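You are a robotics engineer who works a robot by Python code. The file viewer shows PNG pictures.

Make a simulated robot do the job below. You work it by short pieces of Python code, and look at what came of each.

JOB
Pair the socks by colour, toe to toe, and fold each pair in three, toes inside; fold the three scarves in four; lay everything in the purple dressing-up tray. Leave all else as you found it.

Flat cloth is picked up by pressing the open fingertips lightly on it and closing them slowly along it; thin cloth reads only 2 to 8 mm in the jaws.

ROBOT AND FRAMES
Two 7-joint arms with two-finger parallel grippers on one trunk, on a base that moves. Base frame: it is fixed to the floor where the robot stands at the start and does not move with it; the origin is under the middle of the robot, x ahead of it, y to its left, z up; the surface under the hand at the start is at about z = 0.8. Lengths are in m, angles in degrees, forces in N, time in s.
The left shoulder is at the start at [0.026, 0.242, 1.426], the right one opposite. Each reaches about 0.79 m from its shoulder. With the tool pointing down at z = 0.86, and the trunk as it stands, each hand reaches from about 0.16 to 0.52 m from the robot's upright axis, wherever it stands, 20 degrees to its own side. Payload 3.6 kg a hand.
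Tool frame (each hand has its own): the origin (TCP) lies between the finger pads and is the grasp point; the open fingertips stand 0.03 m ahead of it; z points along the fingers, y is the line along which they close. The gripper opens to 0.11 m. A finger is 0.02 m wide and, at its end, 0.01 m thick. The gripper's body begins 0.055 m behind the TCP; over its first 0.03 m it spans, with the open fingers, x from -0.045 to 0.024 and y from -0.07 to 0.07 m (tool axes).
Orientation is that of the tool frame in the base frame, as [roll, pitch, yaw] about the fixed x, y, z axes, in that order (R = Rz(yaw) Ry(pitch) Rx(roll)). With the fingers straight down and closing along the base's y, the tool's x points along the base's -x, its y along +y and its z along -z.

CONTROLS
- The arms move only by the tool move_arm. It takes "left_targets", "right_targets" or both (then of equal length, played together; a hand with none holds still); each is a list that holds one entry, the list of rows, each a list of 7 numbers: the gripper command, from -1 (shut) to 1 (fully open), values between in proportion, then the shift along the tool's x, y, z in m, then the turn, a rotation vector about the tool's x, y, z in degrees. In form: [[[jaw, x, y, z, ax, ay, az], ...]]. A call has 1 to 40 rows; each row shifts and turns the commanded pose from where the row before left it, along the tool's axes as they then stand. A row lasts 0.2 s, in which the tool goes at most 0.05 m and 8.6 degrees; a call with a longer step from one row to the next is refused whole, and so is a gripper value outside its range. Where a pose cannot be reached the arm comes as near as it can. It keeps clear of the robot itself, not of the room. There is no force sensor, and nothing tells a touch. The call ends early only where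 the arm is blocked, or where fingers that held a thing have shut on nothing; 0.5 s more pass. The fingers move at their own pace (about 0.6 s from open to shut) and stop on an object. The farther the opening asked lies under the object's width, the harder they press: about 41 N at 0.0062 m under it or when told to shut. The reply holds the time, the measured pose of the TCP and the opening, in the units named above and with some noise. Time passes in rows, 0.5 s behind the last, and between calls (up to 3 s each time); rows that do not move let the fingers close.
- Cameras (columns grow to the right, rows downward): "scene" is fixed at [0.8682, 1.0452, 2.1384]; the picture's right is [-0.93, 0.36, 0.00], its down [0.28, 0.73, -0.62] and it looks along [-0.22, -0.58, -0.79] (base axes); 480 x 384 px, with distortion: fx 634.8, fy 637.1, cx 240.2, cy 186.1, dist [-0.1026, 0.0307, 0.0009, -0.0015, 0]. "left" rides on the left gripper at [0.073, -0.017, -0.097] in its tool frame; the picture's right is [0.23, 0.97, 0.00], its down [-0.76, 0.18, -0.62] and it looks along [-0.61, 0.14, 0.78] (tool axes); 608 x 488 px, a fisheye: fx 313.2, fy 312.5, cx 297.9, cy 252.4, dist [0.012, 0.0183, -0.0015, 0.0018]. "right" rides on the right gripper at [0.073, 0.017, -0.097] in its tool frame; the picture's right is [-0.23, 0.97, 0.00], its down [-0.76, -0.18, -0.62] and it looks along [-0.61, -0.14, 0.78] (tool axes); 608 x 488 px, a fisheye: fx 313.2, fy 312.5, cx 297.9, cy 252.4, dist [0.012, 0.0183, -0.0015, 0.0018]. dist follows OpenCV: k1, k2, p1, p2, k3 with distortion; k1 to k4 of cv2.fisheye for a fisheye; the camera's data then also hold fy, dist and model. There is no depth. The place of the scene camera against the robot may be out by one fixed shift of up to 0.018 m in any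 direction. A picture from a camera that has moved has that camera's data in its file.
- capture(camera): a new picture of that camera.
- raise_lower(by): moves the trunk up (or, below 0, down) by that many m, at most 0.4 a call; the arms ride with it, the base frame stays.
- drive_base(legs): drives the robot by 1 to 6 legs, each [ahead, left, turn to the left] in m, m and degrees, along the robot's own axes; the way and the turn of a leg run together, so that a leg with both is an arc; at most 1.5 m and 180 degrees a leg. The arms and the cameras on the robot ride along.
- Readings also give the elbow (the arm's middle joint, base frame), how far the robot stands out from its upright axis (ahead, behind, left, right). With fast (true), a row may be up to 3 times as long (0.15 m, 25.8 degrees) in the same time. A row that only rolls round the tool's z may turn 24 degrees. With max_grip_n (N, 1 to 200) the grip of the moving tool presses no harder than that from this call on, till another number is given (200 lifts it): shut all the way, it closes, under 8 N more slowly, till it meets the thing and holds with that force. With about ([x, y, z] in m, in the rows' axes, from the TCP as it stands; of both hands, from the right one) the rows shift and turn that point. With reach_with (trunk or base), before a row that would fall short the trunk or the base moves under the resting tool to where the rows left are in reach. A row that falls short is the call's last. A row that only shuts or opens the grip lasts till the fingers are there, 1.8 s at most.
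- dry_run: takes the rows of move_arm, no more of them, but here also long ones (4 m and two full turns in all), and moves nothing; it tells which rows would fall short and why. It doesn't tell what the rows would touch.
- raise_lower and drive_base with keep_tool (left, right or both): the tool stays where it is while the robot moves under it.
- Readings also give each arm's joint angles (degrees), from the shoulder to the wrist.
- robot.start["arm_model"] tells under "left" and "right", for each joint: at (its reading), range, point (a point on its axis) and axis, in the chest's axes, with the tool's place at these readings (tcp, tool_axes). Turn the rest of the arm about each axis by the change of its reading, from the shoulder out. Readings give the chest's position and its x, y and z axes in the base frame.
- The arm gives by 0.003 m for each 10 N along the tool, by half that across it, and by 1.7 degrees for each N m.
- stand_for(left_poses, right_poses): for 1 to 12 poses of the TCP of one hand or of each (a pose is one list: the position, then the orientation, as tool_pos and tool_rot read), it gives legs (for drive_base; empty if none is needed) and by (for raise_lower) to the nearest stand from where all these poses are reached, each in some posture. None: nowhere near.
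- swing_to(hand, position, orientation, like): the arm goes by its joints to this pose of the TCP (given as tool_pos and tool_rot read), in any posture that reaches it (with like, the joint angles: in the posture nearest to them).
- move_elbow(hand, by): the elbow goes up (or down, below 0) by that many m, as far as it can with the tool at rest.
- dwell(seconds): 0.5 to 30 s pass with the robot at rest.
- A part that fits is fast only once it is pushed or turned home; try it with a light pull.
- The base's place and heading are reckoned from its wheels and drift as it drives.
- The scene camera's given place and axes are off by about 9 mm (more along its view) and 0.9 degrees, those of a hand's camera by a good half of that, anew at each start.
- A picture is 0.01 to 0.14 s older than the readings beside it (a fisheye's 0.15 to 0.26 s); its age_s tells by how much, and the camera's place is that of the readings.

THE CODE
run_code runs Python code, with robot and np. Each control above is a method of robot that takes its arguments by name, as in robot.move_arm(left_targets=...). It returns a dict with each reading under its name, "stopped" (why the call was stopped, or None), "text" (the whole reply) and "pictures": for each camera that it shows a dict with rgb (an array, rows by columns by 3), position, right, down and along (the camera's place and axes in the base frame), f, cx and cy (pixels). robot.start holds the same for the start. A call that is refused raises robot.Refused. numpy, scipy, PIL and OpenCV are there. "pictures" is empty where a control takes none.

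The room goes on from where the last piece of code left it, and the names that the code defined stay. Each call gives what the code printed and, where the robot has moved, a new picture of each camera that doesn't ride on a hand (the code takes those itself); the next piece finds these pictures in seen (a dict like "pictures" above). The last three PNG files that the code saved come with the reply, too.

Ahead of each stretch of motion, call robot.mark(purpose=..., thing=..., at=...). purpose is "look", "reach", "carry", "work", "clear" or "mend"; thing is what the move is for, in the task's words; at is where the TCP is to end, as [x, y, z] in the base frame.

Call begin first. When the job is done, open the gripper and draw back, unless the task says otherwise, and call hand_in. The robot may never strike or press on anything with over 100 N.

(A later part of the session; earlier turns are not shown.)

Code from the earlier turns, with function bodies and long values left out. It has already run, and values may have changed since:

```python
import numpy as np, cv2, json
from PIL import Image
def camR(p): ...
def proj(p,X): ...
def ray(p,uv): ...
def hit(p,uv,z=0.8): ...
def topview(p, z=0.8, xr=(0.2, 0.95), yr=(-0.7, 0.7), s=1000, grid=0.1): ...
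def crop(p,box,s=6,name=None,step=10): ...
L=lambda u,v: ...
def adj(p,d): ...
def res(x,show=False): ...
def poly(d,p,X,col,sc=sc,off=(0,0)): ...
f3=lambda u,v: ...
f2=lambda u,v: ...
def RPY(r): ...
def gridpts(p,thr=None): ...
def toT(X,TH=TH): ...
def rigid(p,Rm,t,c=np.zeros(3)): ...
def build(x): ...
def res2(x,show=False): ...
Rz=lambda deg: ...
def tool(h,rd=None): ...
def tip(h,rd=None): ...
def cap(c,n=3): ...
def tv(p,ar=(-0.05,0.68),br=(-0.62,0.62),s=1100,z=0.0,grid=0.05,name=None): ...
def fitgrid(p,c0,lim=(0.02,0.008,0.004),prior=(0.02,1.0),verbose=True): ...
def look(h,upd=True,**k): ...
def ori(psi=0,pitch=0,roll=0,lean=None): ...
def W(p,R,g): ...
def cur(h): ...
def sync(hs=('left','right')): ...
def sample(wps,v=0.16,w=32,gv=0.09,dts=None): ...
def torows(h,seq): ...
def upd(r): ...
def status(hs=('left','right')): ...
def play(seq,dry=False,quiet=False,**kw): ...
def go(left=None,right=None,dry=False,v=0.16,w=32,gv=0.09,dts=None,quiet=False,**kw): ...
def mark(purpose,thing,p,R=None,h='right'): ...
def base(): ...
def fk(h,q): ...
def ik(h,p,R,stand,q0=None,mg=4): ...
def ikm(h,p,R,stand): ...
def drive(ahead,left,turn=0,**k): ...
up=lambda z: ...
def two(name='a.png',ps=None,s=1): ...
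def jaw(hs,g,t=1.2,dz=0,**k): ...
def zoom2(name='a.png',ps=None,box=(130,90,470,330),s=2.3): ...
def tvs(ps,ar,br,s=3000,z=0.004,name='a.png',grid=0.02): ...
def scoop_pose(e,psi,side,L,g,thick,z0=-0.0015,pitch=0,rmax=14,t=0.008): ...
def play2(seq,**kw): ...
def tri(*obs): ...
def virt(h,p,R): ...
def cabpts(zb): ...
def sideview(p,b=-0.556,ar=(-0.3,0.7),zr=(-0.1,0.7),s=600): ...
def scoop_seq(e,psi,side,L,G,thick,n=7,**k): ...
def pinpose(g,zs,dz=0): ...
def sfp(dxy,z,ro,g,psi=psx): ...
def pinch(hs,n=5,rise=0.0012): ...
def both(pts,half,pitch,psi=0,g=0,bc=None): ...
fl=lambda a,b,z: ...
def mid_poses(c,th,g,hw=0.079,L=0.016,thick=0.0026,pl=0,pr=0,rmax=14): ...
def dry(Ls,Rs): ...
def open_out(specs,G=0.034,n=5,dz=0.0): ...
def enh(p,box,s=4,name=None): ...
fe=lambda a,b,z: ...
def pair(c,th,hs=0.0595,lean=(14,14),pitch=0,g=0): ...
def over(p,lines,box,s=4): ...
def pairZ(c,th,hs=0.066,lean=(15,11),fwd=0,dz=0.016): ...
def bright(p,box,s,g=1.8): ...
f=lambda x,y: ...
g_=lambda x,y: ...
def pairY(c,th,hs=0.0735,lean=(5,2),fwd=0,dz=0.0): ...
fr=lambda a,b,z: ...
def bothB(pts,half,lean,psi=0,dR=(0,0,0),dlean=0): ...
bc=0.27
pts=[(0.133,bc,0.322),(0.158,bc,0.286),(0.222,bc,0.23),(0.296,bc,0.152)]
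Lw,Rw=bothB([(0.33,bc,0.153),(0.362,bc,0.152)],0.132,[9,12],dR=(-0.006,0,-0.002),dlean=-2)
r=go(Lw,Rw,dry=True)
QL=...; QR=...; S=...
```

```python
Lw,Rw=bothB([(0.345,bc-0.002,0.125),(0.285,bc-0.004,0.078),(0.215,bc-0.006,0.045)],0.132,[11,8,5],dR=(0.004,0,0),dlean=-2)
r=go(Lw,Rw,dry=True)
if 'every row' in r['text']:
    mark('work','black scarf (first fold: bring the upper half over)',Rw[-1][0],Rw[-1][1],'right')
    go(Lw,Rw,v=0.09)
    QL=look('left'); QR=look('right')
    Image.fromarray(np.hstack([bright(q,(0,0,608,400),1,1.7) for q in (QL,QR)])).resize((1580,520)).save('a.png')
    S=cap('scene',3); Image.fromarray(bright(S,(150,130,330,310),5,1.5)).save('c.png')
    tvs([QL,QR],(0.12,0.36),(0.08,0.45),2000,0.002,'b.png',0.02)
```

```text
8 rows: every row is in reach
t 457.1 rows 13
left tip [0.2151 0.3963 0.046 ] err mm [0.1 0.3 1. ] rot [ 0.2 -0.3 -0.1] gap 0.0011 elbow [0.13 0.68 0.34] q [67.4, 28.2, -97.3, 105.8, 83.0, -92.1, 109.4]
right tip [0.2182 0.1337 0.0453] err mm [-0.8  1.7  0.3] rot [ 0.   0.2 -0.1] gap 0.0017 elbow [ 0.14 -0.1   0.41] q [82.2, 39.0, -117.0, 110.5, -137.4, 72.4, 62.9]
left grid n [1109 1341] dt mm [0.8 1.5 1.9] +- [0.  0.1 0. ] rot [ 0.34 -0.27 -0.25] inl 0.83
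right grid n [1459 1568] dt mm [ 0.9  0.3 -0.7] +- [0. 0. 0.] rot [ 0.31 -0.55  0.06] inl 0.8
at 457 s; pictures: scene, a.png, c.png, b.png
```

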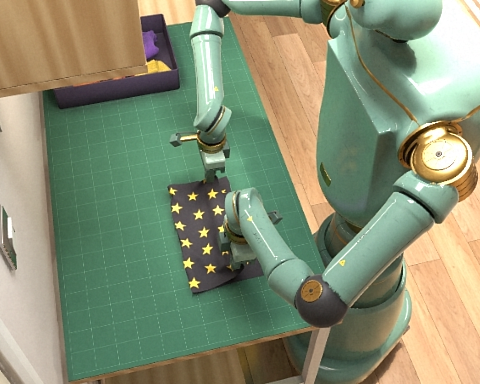

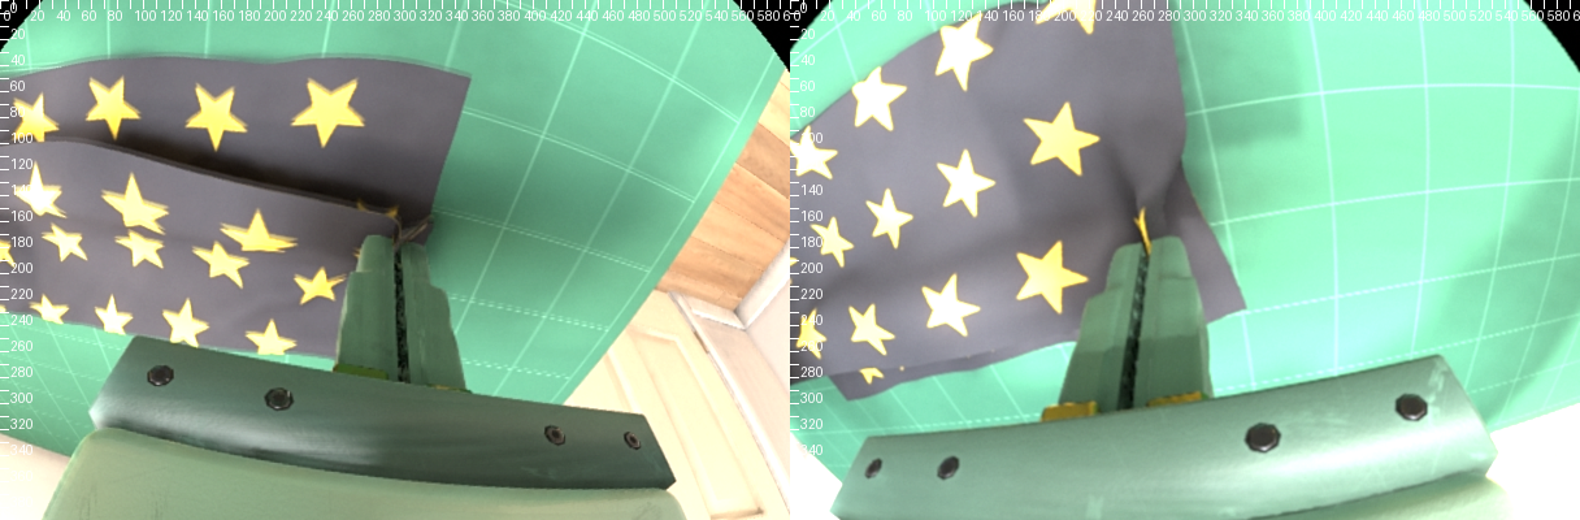

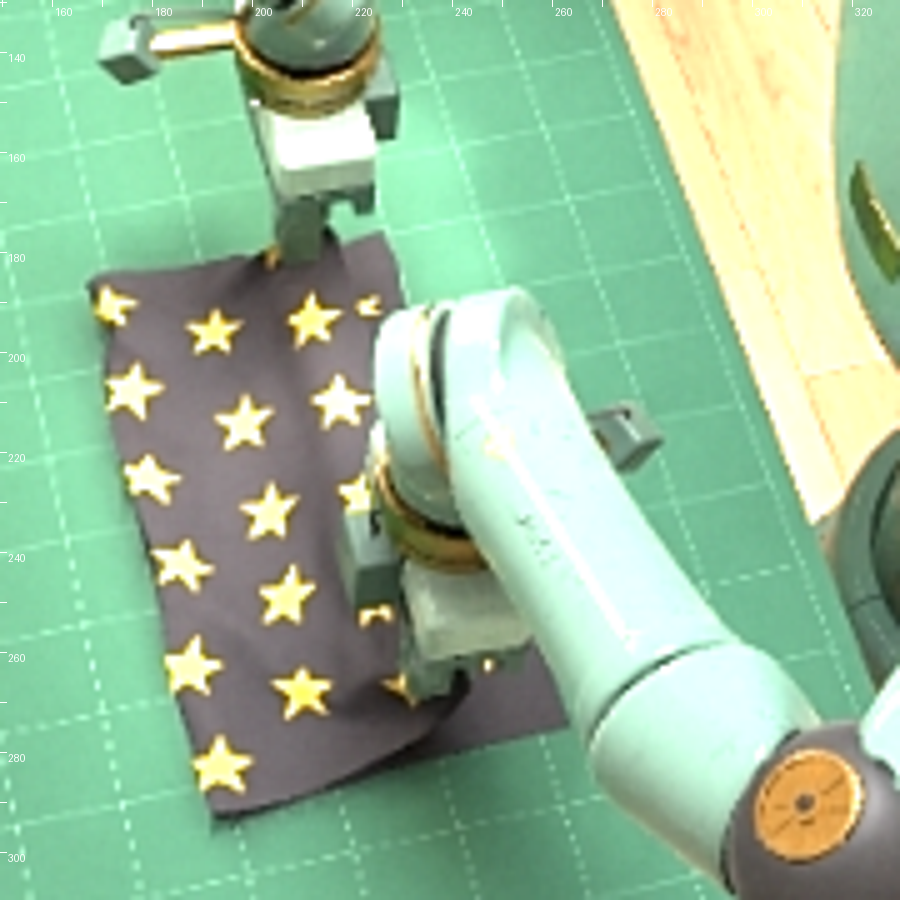

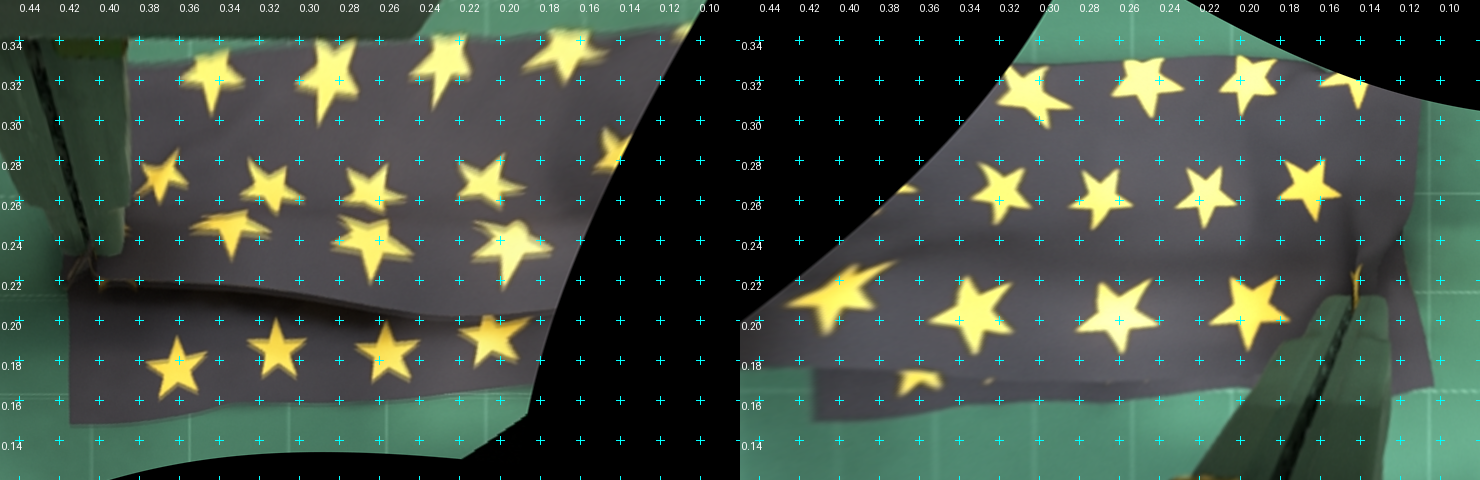

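```python
RLf,RRf=ori(3,3),ori(-177,-3)
pL=np.array([0.183,0.391,0.003]); pR=np.array([0.197,0.129,0.003])
mark('work','black scarf (first fold: set the corners down)',pR,RRf,'right')
go([W(pL+[0.003,0,0.025],RLf,0),W(pL+[-0.001,0,0.011],RLf,0),W(pL,RLf,0)],[W(pR+[0.003,0,0.025],RRf,0),W(pR+[-0.001,0,0.011],RRf,0),W(pR,RRf,0)],v=0.06)
Q0L=look('left',upd=False); Q0R=look('right',upd=False)
mark('clear','black scarf (let the corners go)',pR,RRf,'right')
play(open_out({'left':-1,'right':-1},G=0.032))
QL=look('left',upd=False); QR=look('right',upd=False)
Image.fromarray(np.hstack([bright(q,(0,0,608,400),1,1.9) for q in (Q0L,Q0R)])).resize((1580,520)).save('a.png')
Image.fromarray(np.hstack([bright(q,(0,0,608,400),1,1.9) for q in (QL,QR)])).resize((1580,520)).save('b.png')
S=cap('scene',3); Image.fromarray(bright(S,(150,130,330,310),5,1.5)).save('c.png')
```

```text
t 459.0 rows 7
left tip [0.1819 0.3918 0.0069] err mm [-1.1  0.8  3.9] rot [ 0.2 -0.1  0.3] gap 0.0011 elbow [0.12 0.67 0.32] q [61.9, 26.6, -99.5, 103.8, 78.1, -89.4, 112.7]
right tip [0.196  0.1306 0.0075] err mm [-1.   1.6  4.5] rot [-0.1  0.5  0.1] gap 0.0017 elbow [ 0.14 -0.1   0.39] q [77.6, 38.1, -120.0, 109.4, -142.7, 68.3, 65.6]
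left grid n [1031 1380] dt mm [-0.9 -0.3 -0.3] +- [0. 0. 0.] rot [ 0.31 -0.32 -0.32] inl 0.96
right grid n [1140 1391] dt mm [-0.4  0.2 -0.2] +- [0. 0. 0.] rot [ 0.4  -0.6   0.11] inl 0.76
t 460.5 rows 5
left tip [0.1825 0.4067 0.0043] err mm [0.2 0.7 1.3] rot [ 0.1 -0.1  0. ] gap 0.0321 elbow [0.11 0.69 0.32] q [61.7, 29.0, -99.5, 104.9, 77.3, -88.6, 111.7]
right tip [0.1976 0.1169 0.0044] err mm [-0.2  2.9  1.4] rot [0.4 0.2 0. ] gap 0.0317 elbow [ 0.13 -0.11  0.39] q [77.5, 40.5, -120.2, 109.3, -141.9, 66.5, 63.6]
left grid n [ 929 1280] dt mm [-0.7 -0.4 -0.1] +- [0. 0. 0.] rot [ 0.42 -0.17 -0.34] inl 0.96
right grid n [1067 1253] dt mm [-0.4 -0.  -0.5] +- [0. 0. 0.] rot [ 0.39 -0.48  0.05] inl 0.83
at 460 s; pictures: scene, a.png, b.png, c.png
```

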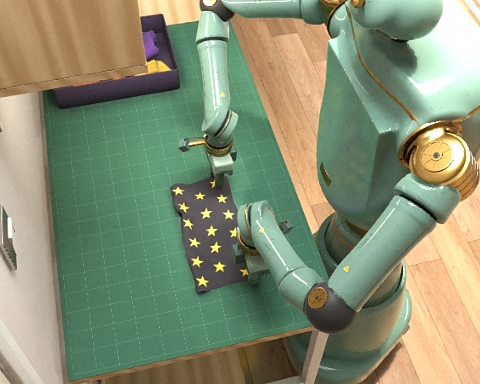

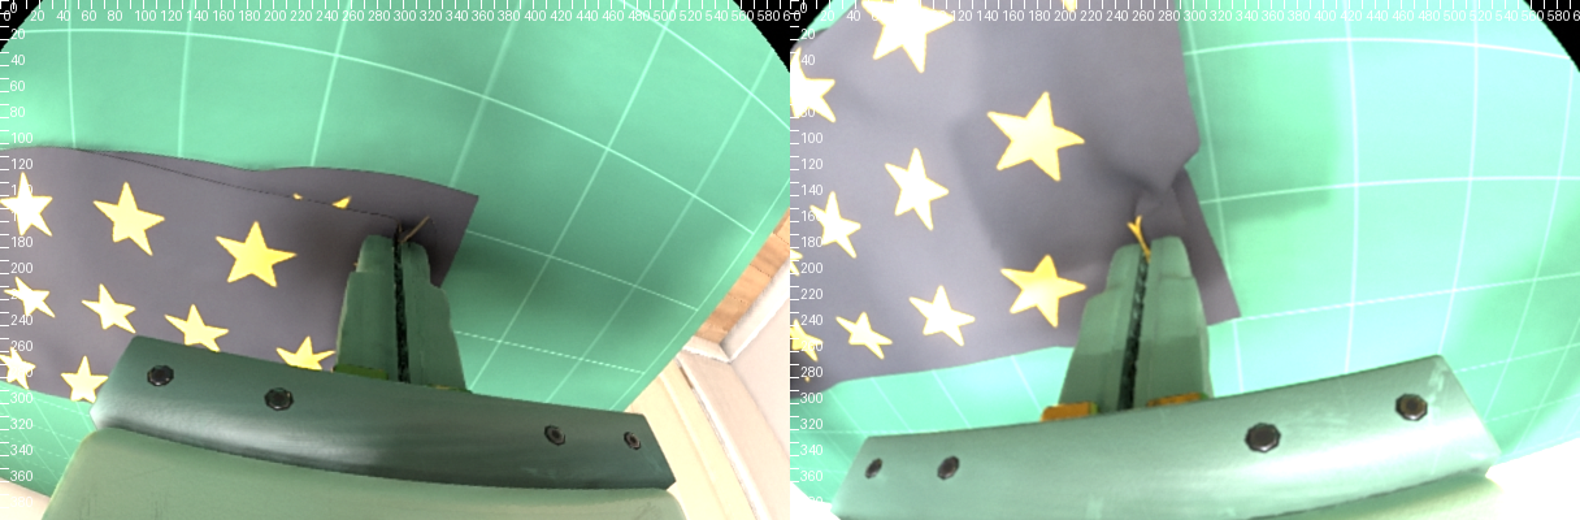

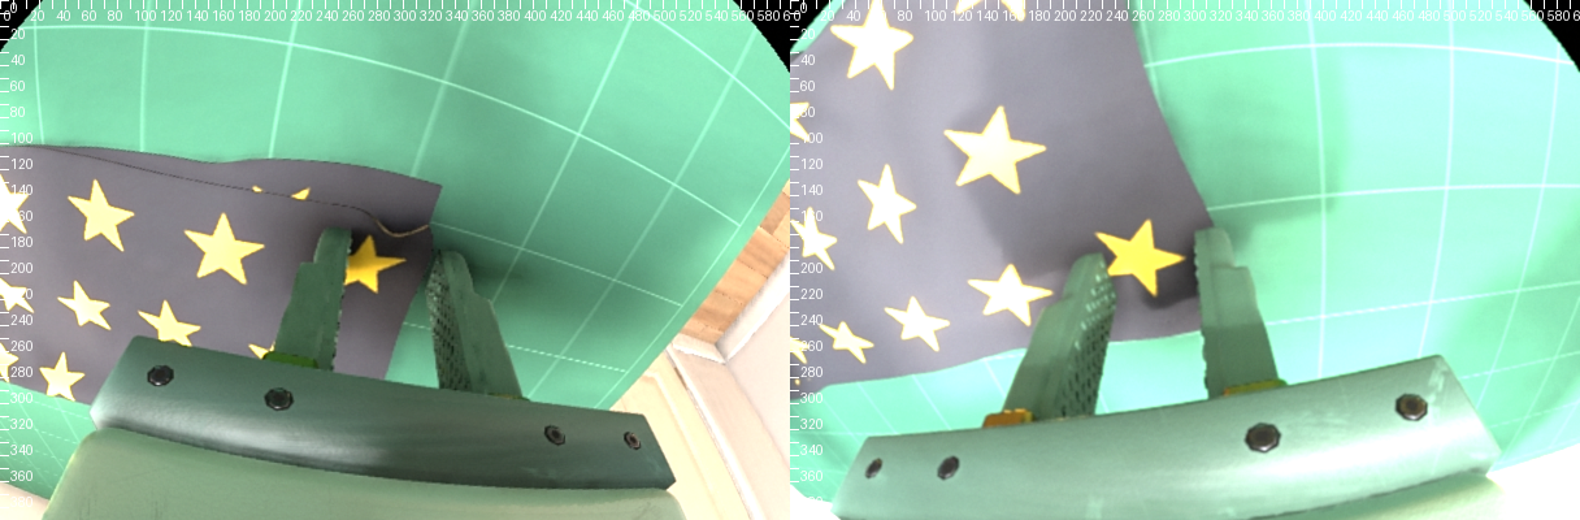

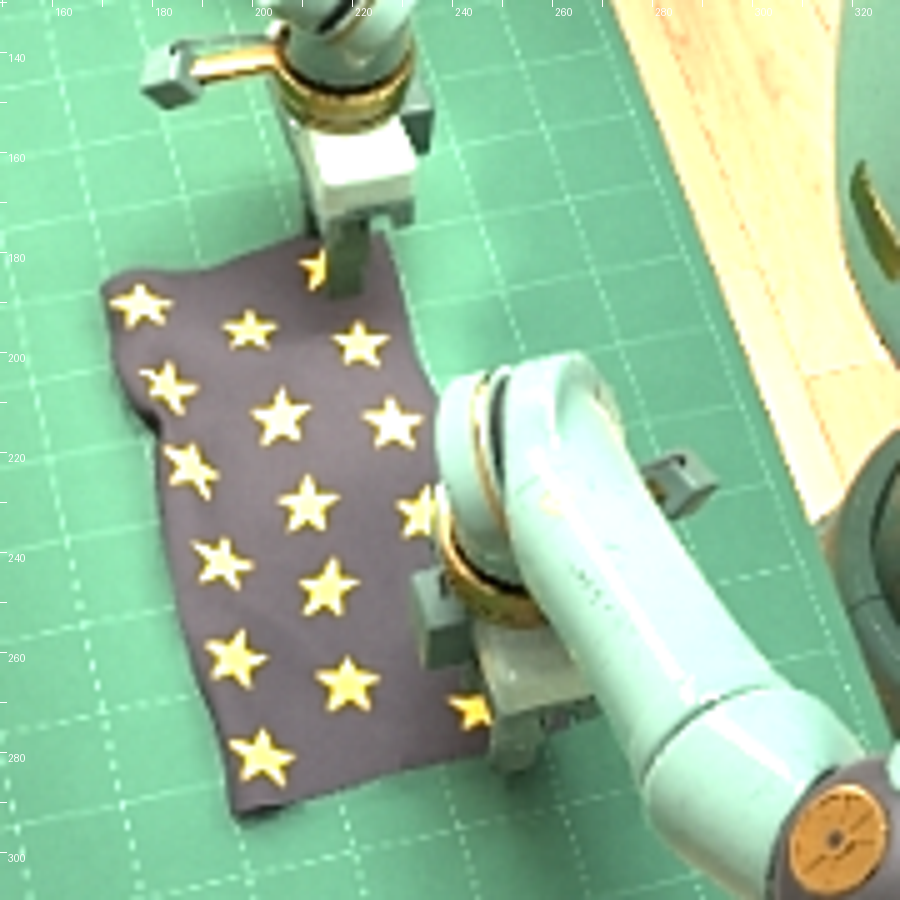

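```python
pl,Rl,gl=cur('left'); pr,Rr,gr=cur('right'); bm=0.26
Lw=[W(pl+up(.022),Rl,gl),W((0.172,0.34,0.045),ori(2,8),0.042),W((0.165,bm+0.005,0.03),ori(0,14),0.048)]
Rw=[W(pr+up(.022),Rr,gr),W((0.262,0.17,0.05),ori(-178,-2),0.042),W((0.298,bm-0.005,0.03),ori(-180,0),0.048)]
r=go(Lw,Rw,dry=True)
if 'every row' in r['text']:
    mark('reach','black scarf (middles of the long edges)',Rw[-1][0],Rw[-1][1],'right')
    go(Lw,Rw,v=[0.08,0.13,0.12])
    QL=look('left'); QR=look('right')
    Image.fromarray(np.hstack([bright(q,(0,0,608,400),1,1.9) for q in (QL,QR)])).resize((1580,520)).save('a.png')
    def br(p,g=2.0):
        q=dict(p); q['rgb']=np.clip(p['rgb'].astype(float)*g,0,255).astype(np.uint8); return q
    tvs([br(QL),br(QR)],(0.13,0.36),(0.08,0.44),2100,0.002,'b.png',0.02)
    tvs([br(QL,2.6)],(0.14,0.20),(0.19,0.33),10000,0.002,'c.png',0.01)
```

```text
9 rows: every row is in reach
t 463.4 rows 11
left tip [0.1651 0.2655 0.0309] err mm [0.1 0.5 0.9] rot [ 0.1 -0.1 -0.2] gap 0.0479 elbow [0.14 0.56 0.3 ] q [62.0, 5.3, -102.9, 99.8, 72.5, -101.6, 132.7]
right tip [0.2977 0.256  0.0299] err mm [-0.3  1.  -0.1] rot [-0.1  0.3  0.2] gap 0.0486 elbow [0.18 0.03 0.38] q [78.3, 13.1, -110.2, 76.6, -122.6, 75.1, 49.8]
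left grid n [1235 1676] dt mm [-0.7 -0.1  0.5] +- [0. 0. 0.] rot [ 0.26 -0.42 -0.29] inl 0.94
right grid n [1338 1689] dt mm [ 0.6 -0.3 -0.5] +- [0. 0. 0.] rot [ 0.18 -0.44  0.04] inl 0.81
at 463 s; pictures: scene, a.png, b.png, c.png
```

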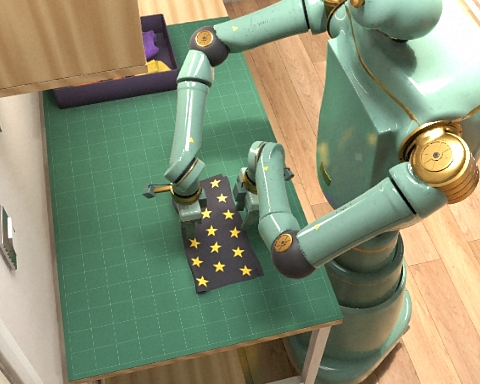

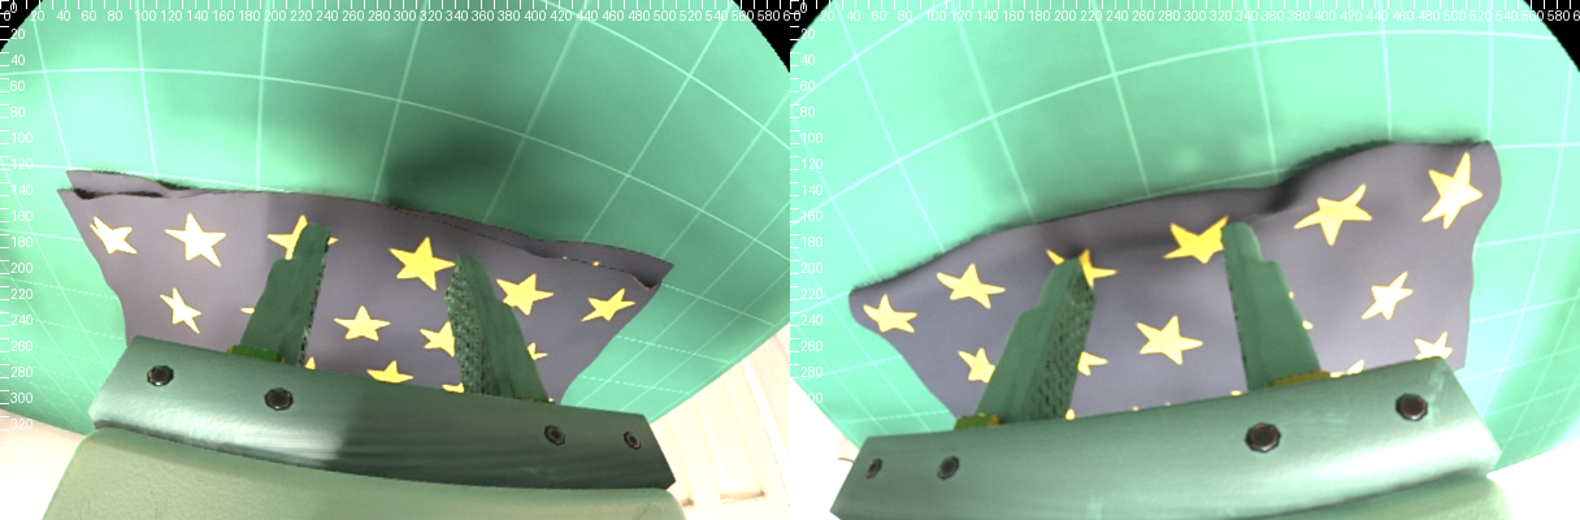

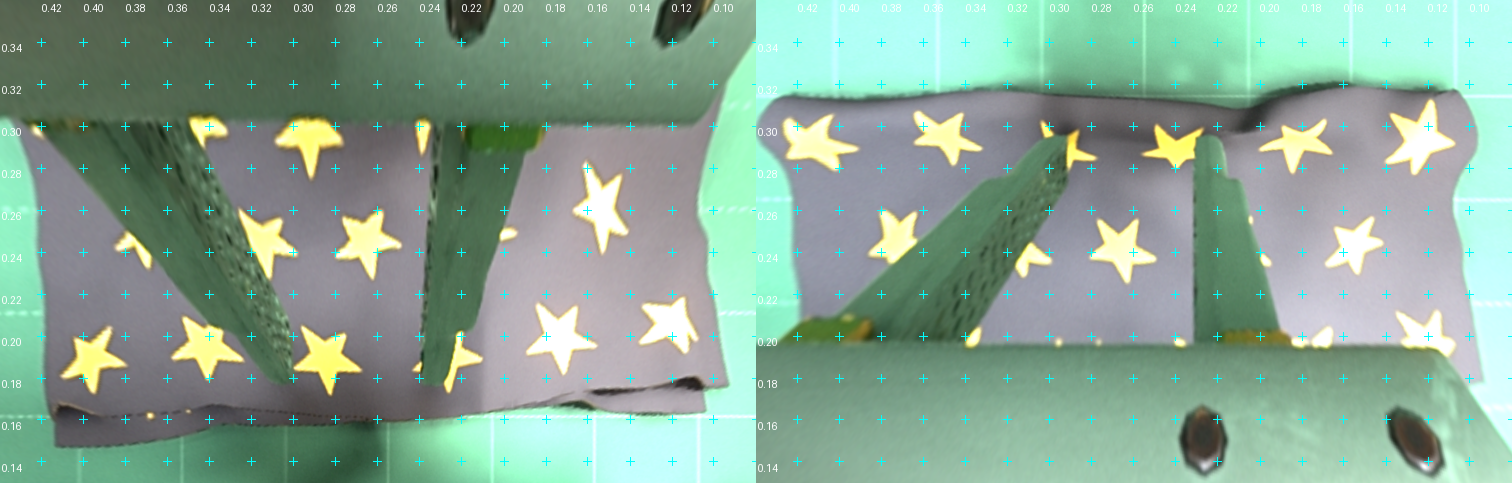

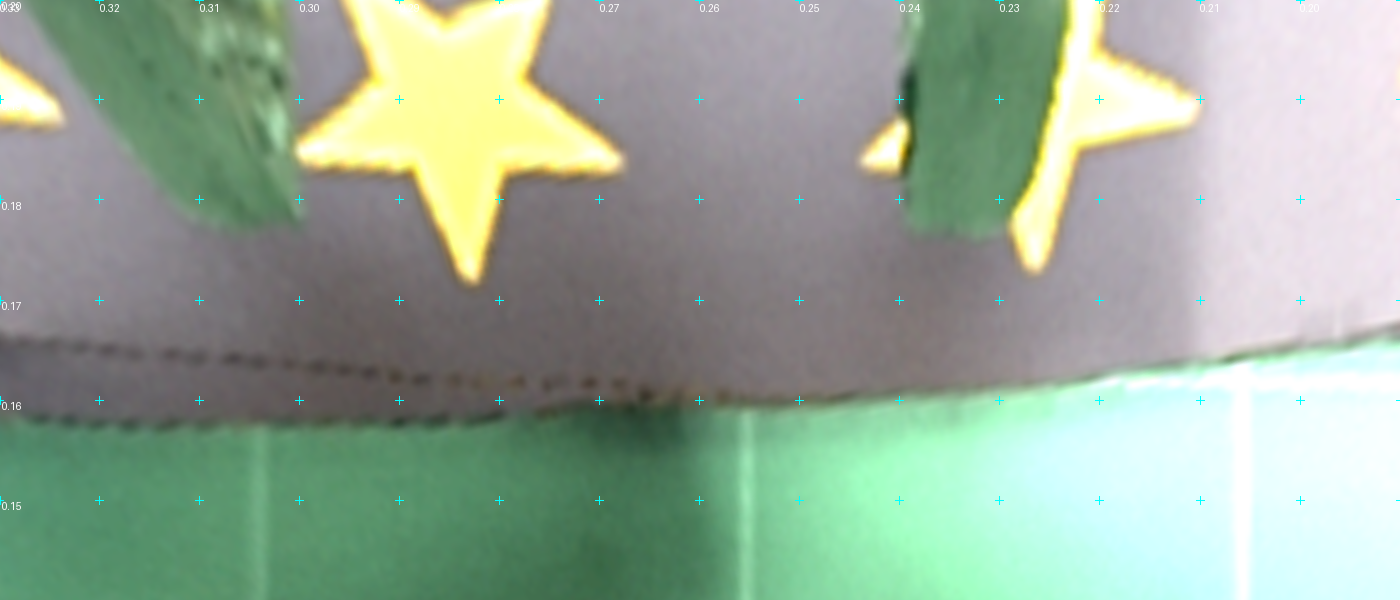

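```python
import inspect
print(status())
```

```text
left tip [0.1645 0.2654 0.0314] err mm [0.1 0.5 0.9] rot [ 0.1 -0.1 -0.2] gap 0.0479 elbow [0.14 0.56 0.3 ] q [62.0, 5.3, -102.9, 99.8, 72.5, -101.6, 132.7]
right tip [0.2982 0.2557 0.0294] err mm [-0.3  1.  -0.1] rot [-0.1  0.3  0.2] gap 0.0486 elbow [0.18 0.03 0.38] q [78.3, 13.1, -110.2, 76.6, -122.6, 75.1, 49.8]
None
at 463 s; pictures: none, as the robot has not moved
```

```python
QL=cap('left');QR=cap('right')
two('a.png',[br(QL,2.0),br(QR,2.0)],1.3)
tvs([br(QL,2.2),br(QR,2.2)],(0.12,0.36),(0.07,0.45),s=2200,z=0.004,name='b.png')
S=cap('scene'); Image.fromarray(S['rgb']).resize((960,768),Image.BICUBIC).save('c.png')
```

```text
at 463 s; pictures: a.png, b.png, c.png
```

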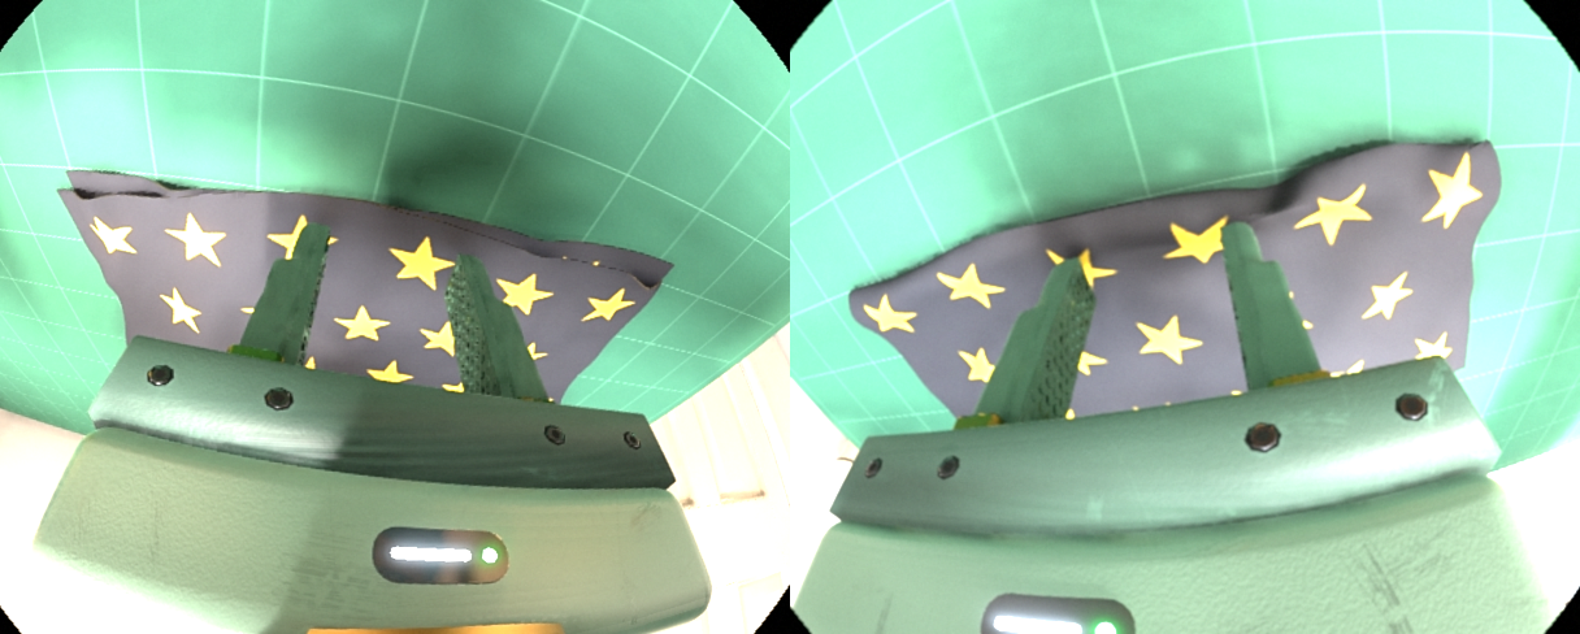

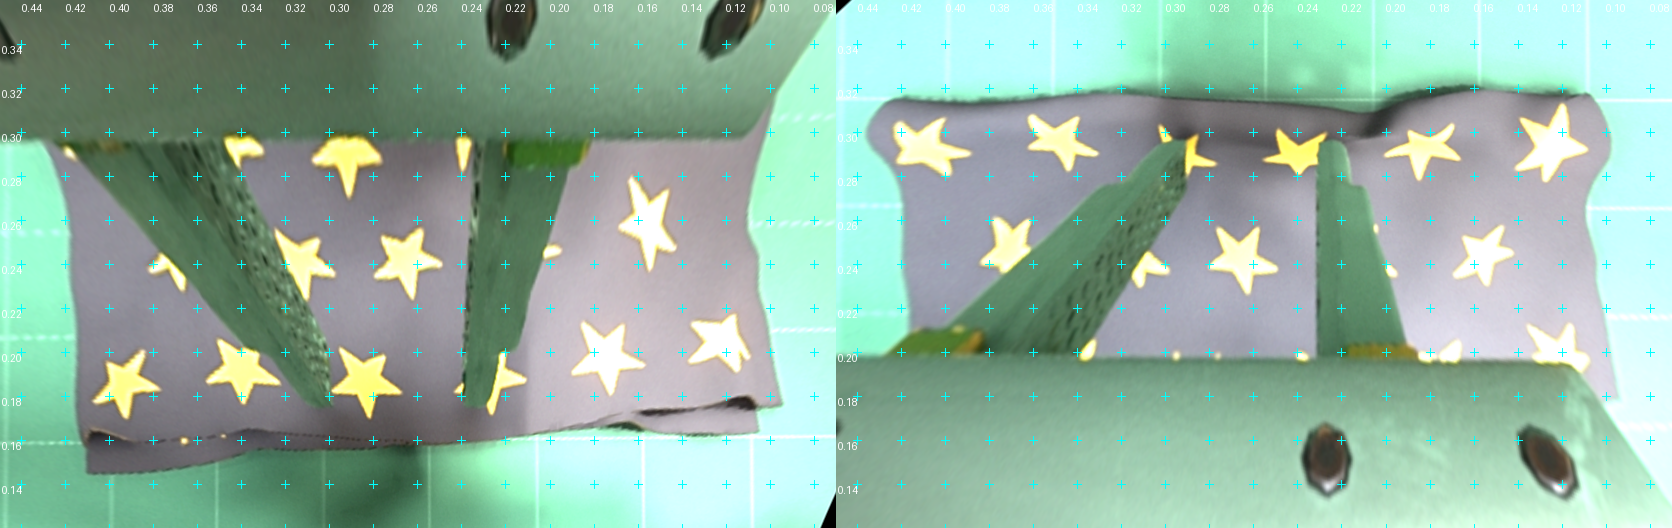

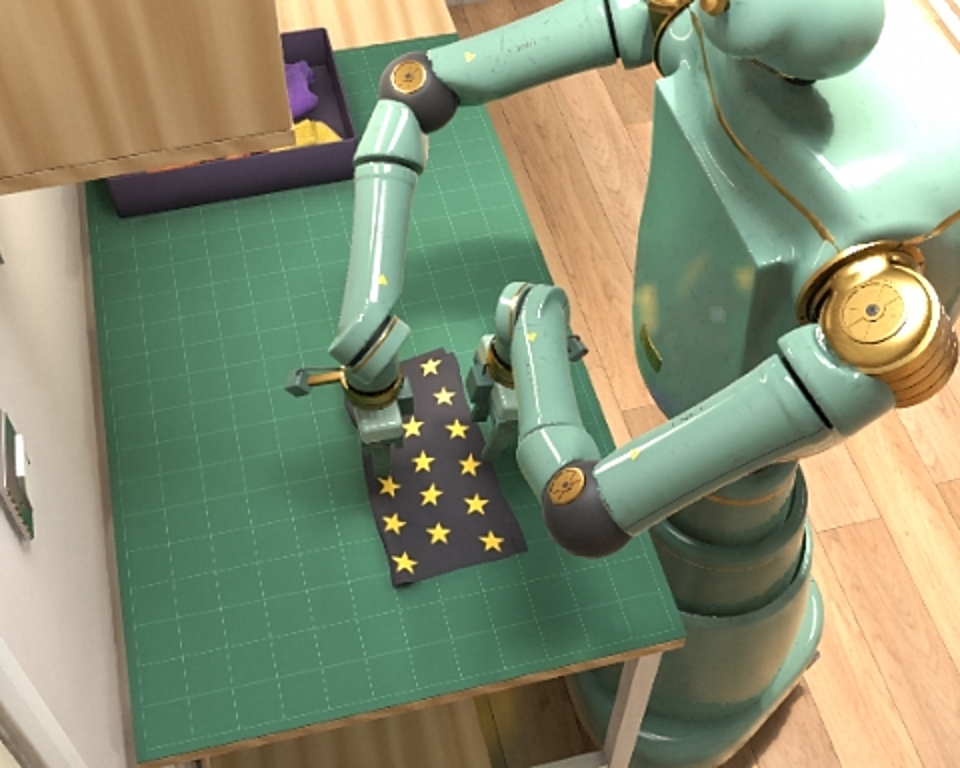

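```python
Image.fromarray(bright(QL,(150,110,450,240),5,2.6)).save('a.png')
tvs([br(QL,2.6)],(0.135,0.20),(0.16,0.36),s=7000,z=0.003,name='b.png',grid=0.01)
```

```text
at 463 s; pictures: a.png, b.png
```

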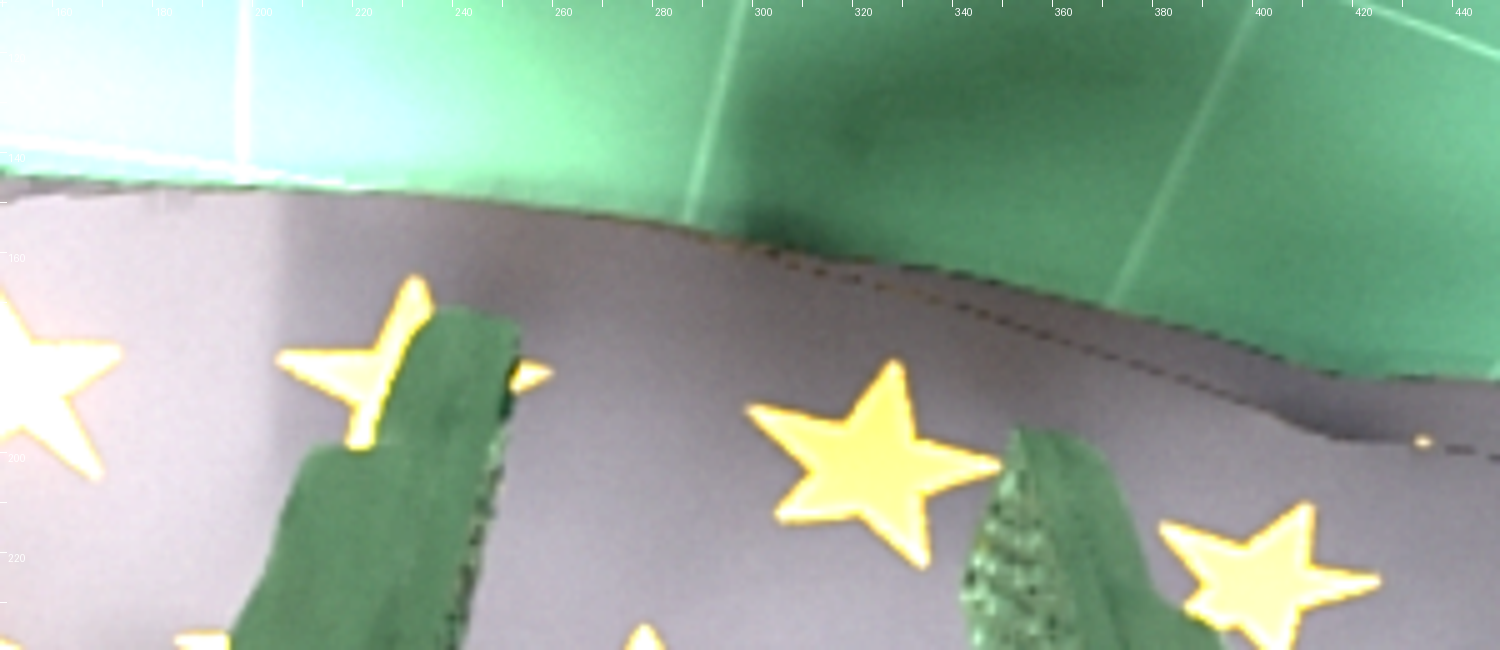

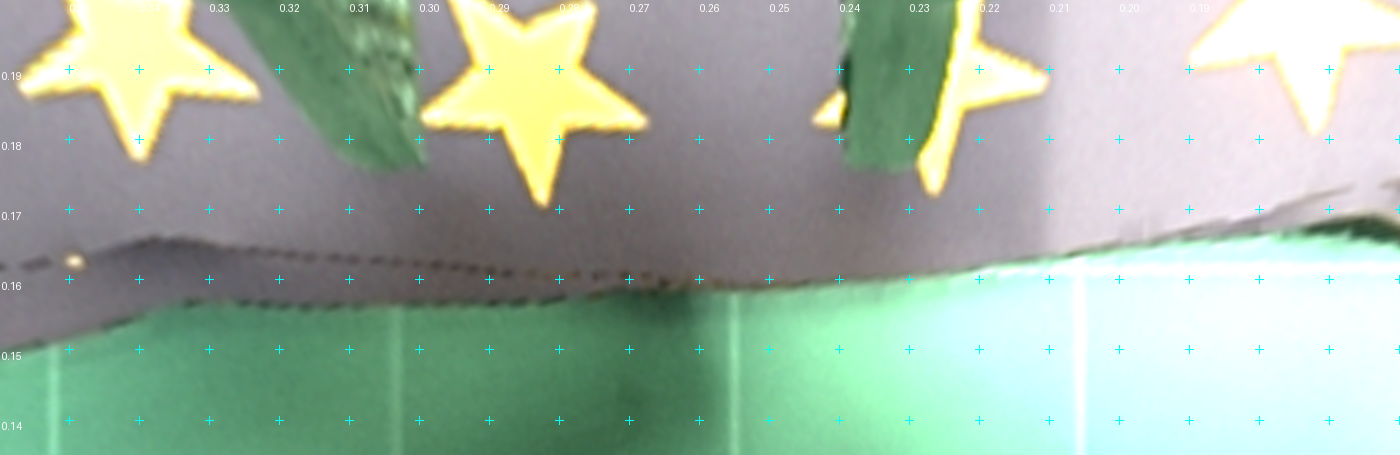

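```python
mark('work','black scarf',(0.293,0.258,0.002),ori(-178,0),'right')
go(None,[W((0.284,0.258,0.012),ori(-182,0),0.048),W((0.283,0.258,0.002),ori(-182,0),0.048)],v=0.05)
QL0=QL
go(None,[W((0.2905,0.258,0.002),ori(-178,0),0.048)],v=0.012)
QL=cap('left');QR=cap('right')
two('a.png',[br(QL,2.0),br(QR,2.0)],1.3)
tvs([br(QL,2.6)],(0.135,0.20),(0.16,0.36),s=7000,z=0.003,name='b.png',grid=0.01)
```

```text
t 465.2 rows 6
right tip [0.2826 0.2599 0.0033] err mm [-0.4  1.9  1.3] rot [-0.1  0.2  0.2] gap 0.0458 elbow [0.18 0.04 0.36] q [74.9, 12.1, -110.8, 75.9, -125.0, 73.2, 54.3]
t 466.8 rows 5
right tip [0.2897 0.2593 0.0034] err mm [-0.8  1.3  1.4] rot [-0.1 -0.2  0.2] gap 0.0485 elbow [0.18 0.04 0.36] q [75.1, 11.5, -110.9, 73.5, -123.1, 72.8, 48.2]
at 467 s; pictures: scene, a.png, b.png
```

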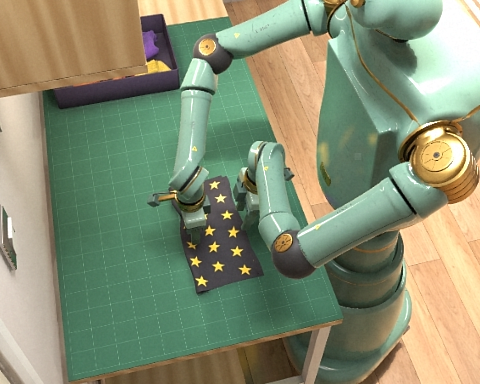

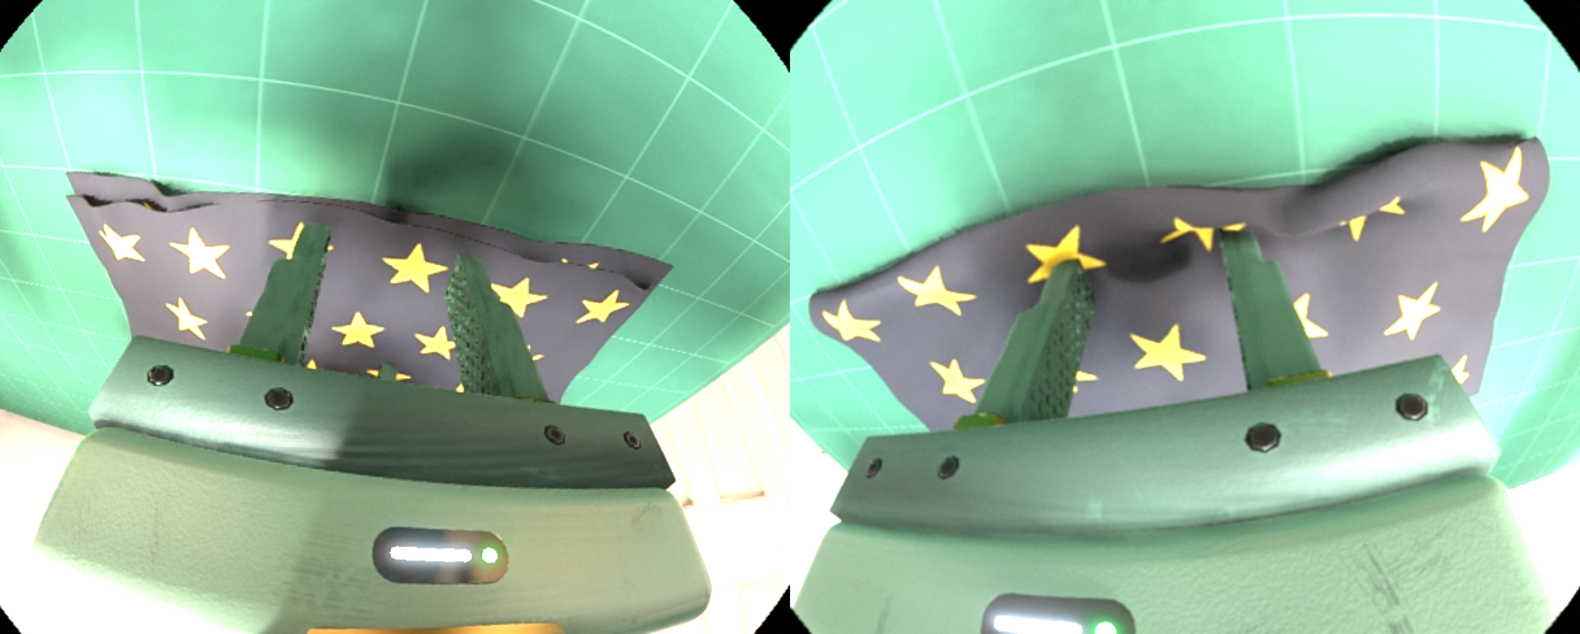

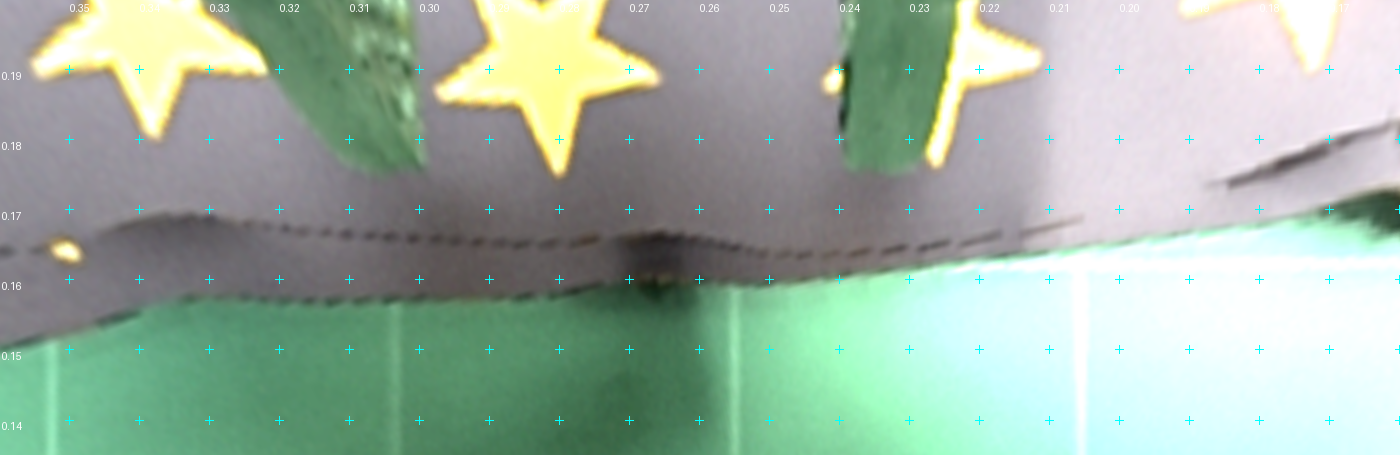

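```python
go(None,[W((0.2935,0.258,0.002),ori(-176,0),0.048)],v=0.012)
mark('reach','black scarf',(0.306,0.259,0.0012),ori(-180,0),'right')
go(None,[W((0.2935,0.258,0.016),ori(-177,0),0.048),W((0.303,0.259,0.027),ori(-180,0),0.048)],v=0.05)
QL=cap('left');QR=cap('right')
two('a.png',[br(QL,2.0),br(QR,2.0)],1.3)
tvs([br(QL,2.6)],(0.135,0.20),(0.16,0.36),s=7000,z=0.003,name='b.png',grid=0.01)
tvs([br(QR,2.6)],(0.27,0.34),(0.16,0.36),s=7000,z=0.004,name='c.png',grid=0.01)
```

```text
t 467.6 rows 3
right tip [0.2926 0.2591 0.0035] err mm [-0.9  1.1  1.5] rot [ 0.  -0.1  0.1] gap 0.0454 elbow [0.18 0.04 0.37] q [75.3, 11.3, -111.0, 72.9, -122.6, 72.5, 45.7]
t 469.1 rows 5
right tip [0.3029 0.2599 0.0271] err mm [-0.1  0.9  0.1] rot [-0.   0.  -0.1] gap 0.0485 elbow [0.18 0.04 0.38] q [77.8, 11.9, -109.9, 74.1, -121.8, 75.1, 48.0]
at 469 s; pictures: scene, a.png, b.png, c.png
```

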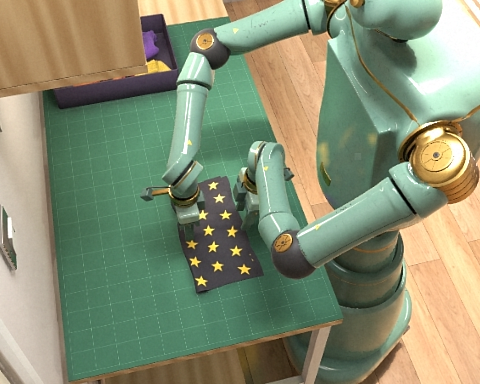

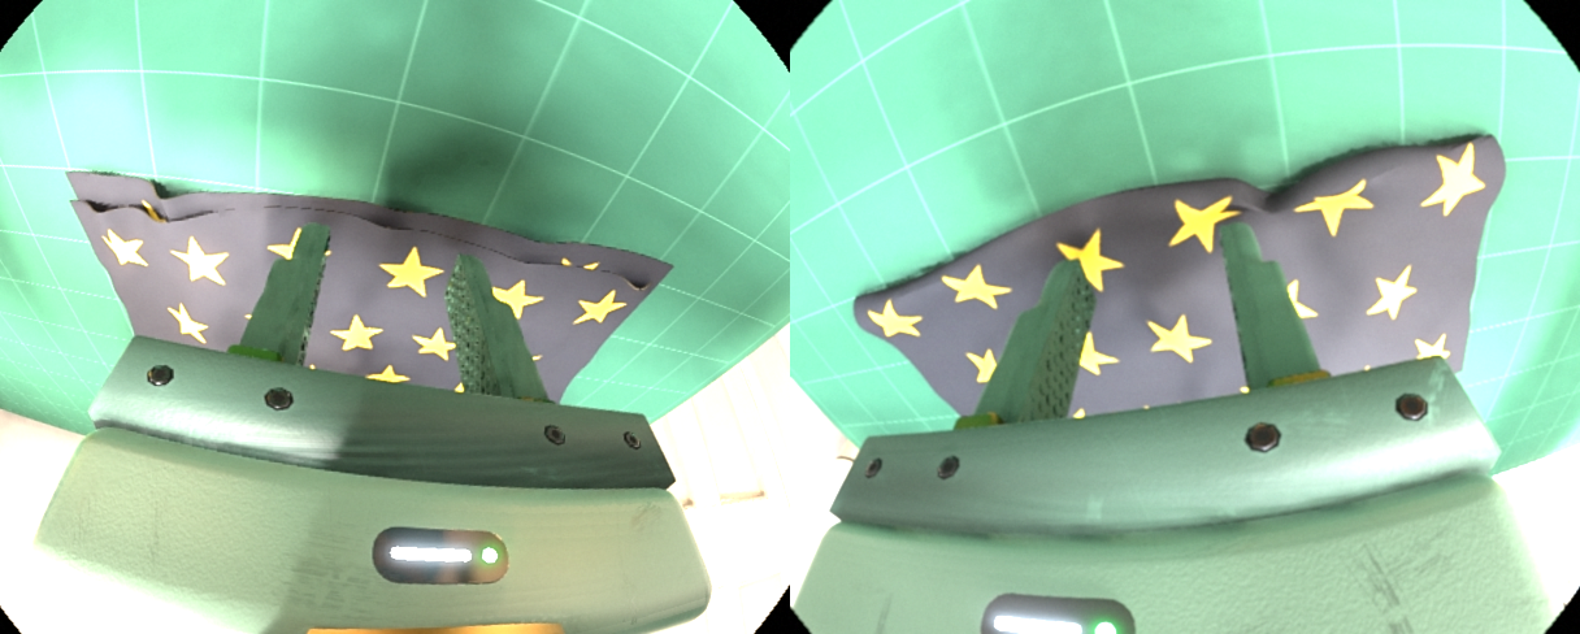

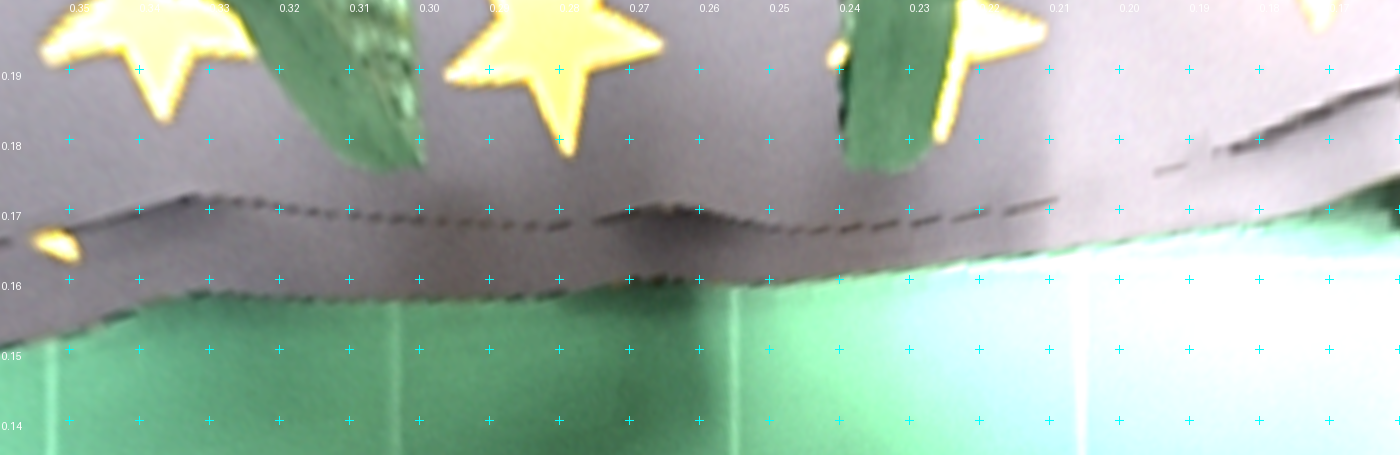

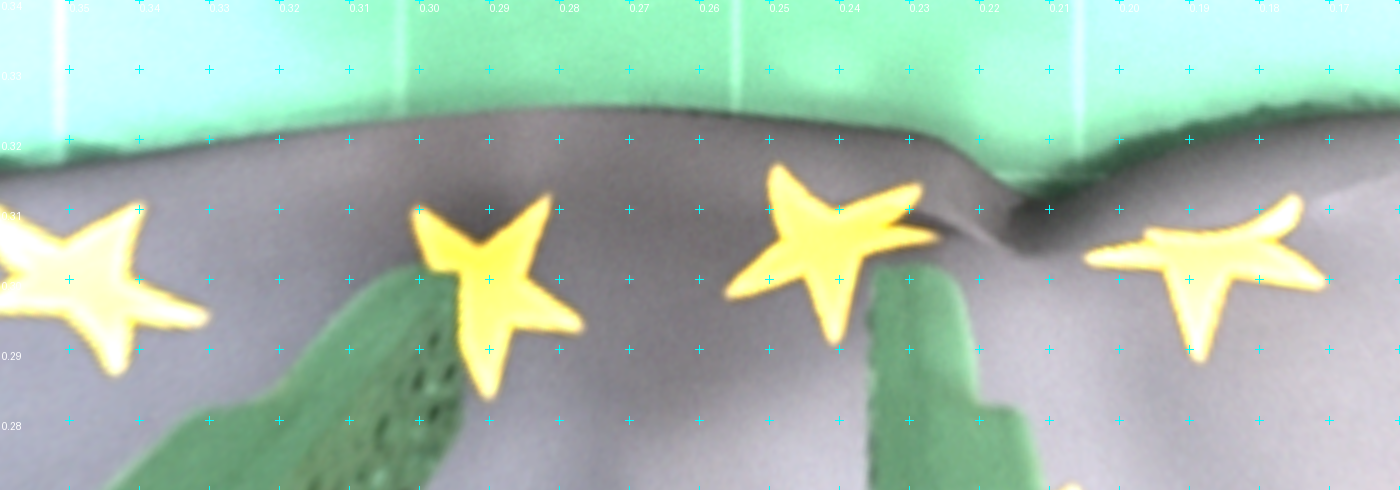

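```python
RL=ori(2,17); RR=ori(-180,0)
mark('reach','black scarf',(0.170,0.26,0.0032),RL,'left')
go([W((0.170,0.260,0.014),RL,0.048),W((0.170,0.260,0.0032),RL,0.048)],[W((0.316,0.261,0.015),RR,0.048),W((0.316,0.261,0.0012),RR,0.048)],v=0.04)
QL=cap('left');QR=cap('right')
two('a.png',[br(QL,2.0),br(QR,2.0)],1.3)
Image.fromarray(bright(QL,(170,130,420,260),5,2.6)).save('b.png')
```

```text
t 470.6 rows 6
left tip [0.1697 0.2608 0.0058] err mm [-0.3  0.8  2.6] rot [0.1 0.1 0.1] gap 0.0479 elbow [0.13 0.55 0.29] q [59.0, 3.6, -104.6, 94.8, 66.0, -98.9, 133.2]
right tip [0.3154 0.262  0.0033] err mm [-0.6  1.   2.1] rot [-0.1  0.  -0.1] gap 0.0485 elbow [0.18 0.06 0.36] q [74.6, 8.6, -109.6, 65.1, -120.3, 73.0, 43.5]
at 471 s; pictures: scene, a.png, b.png
```

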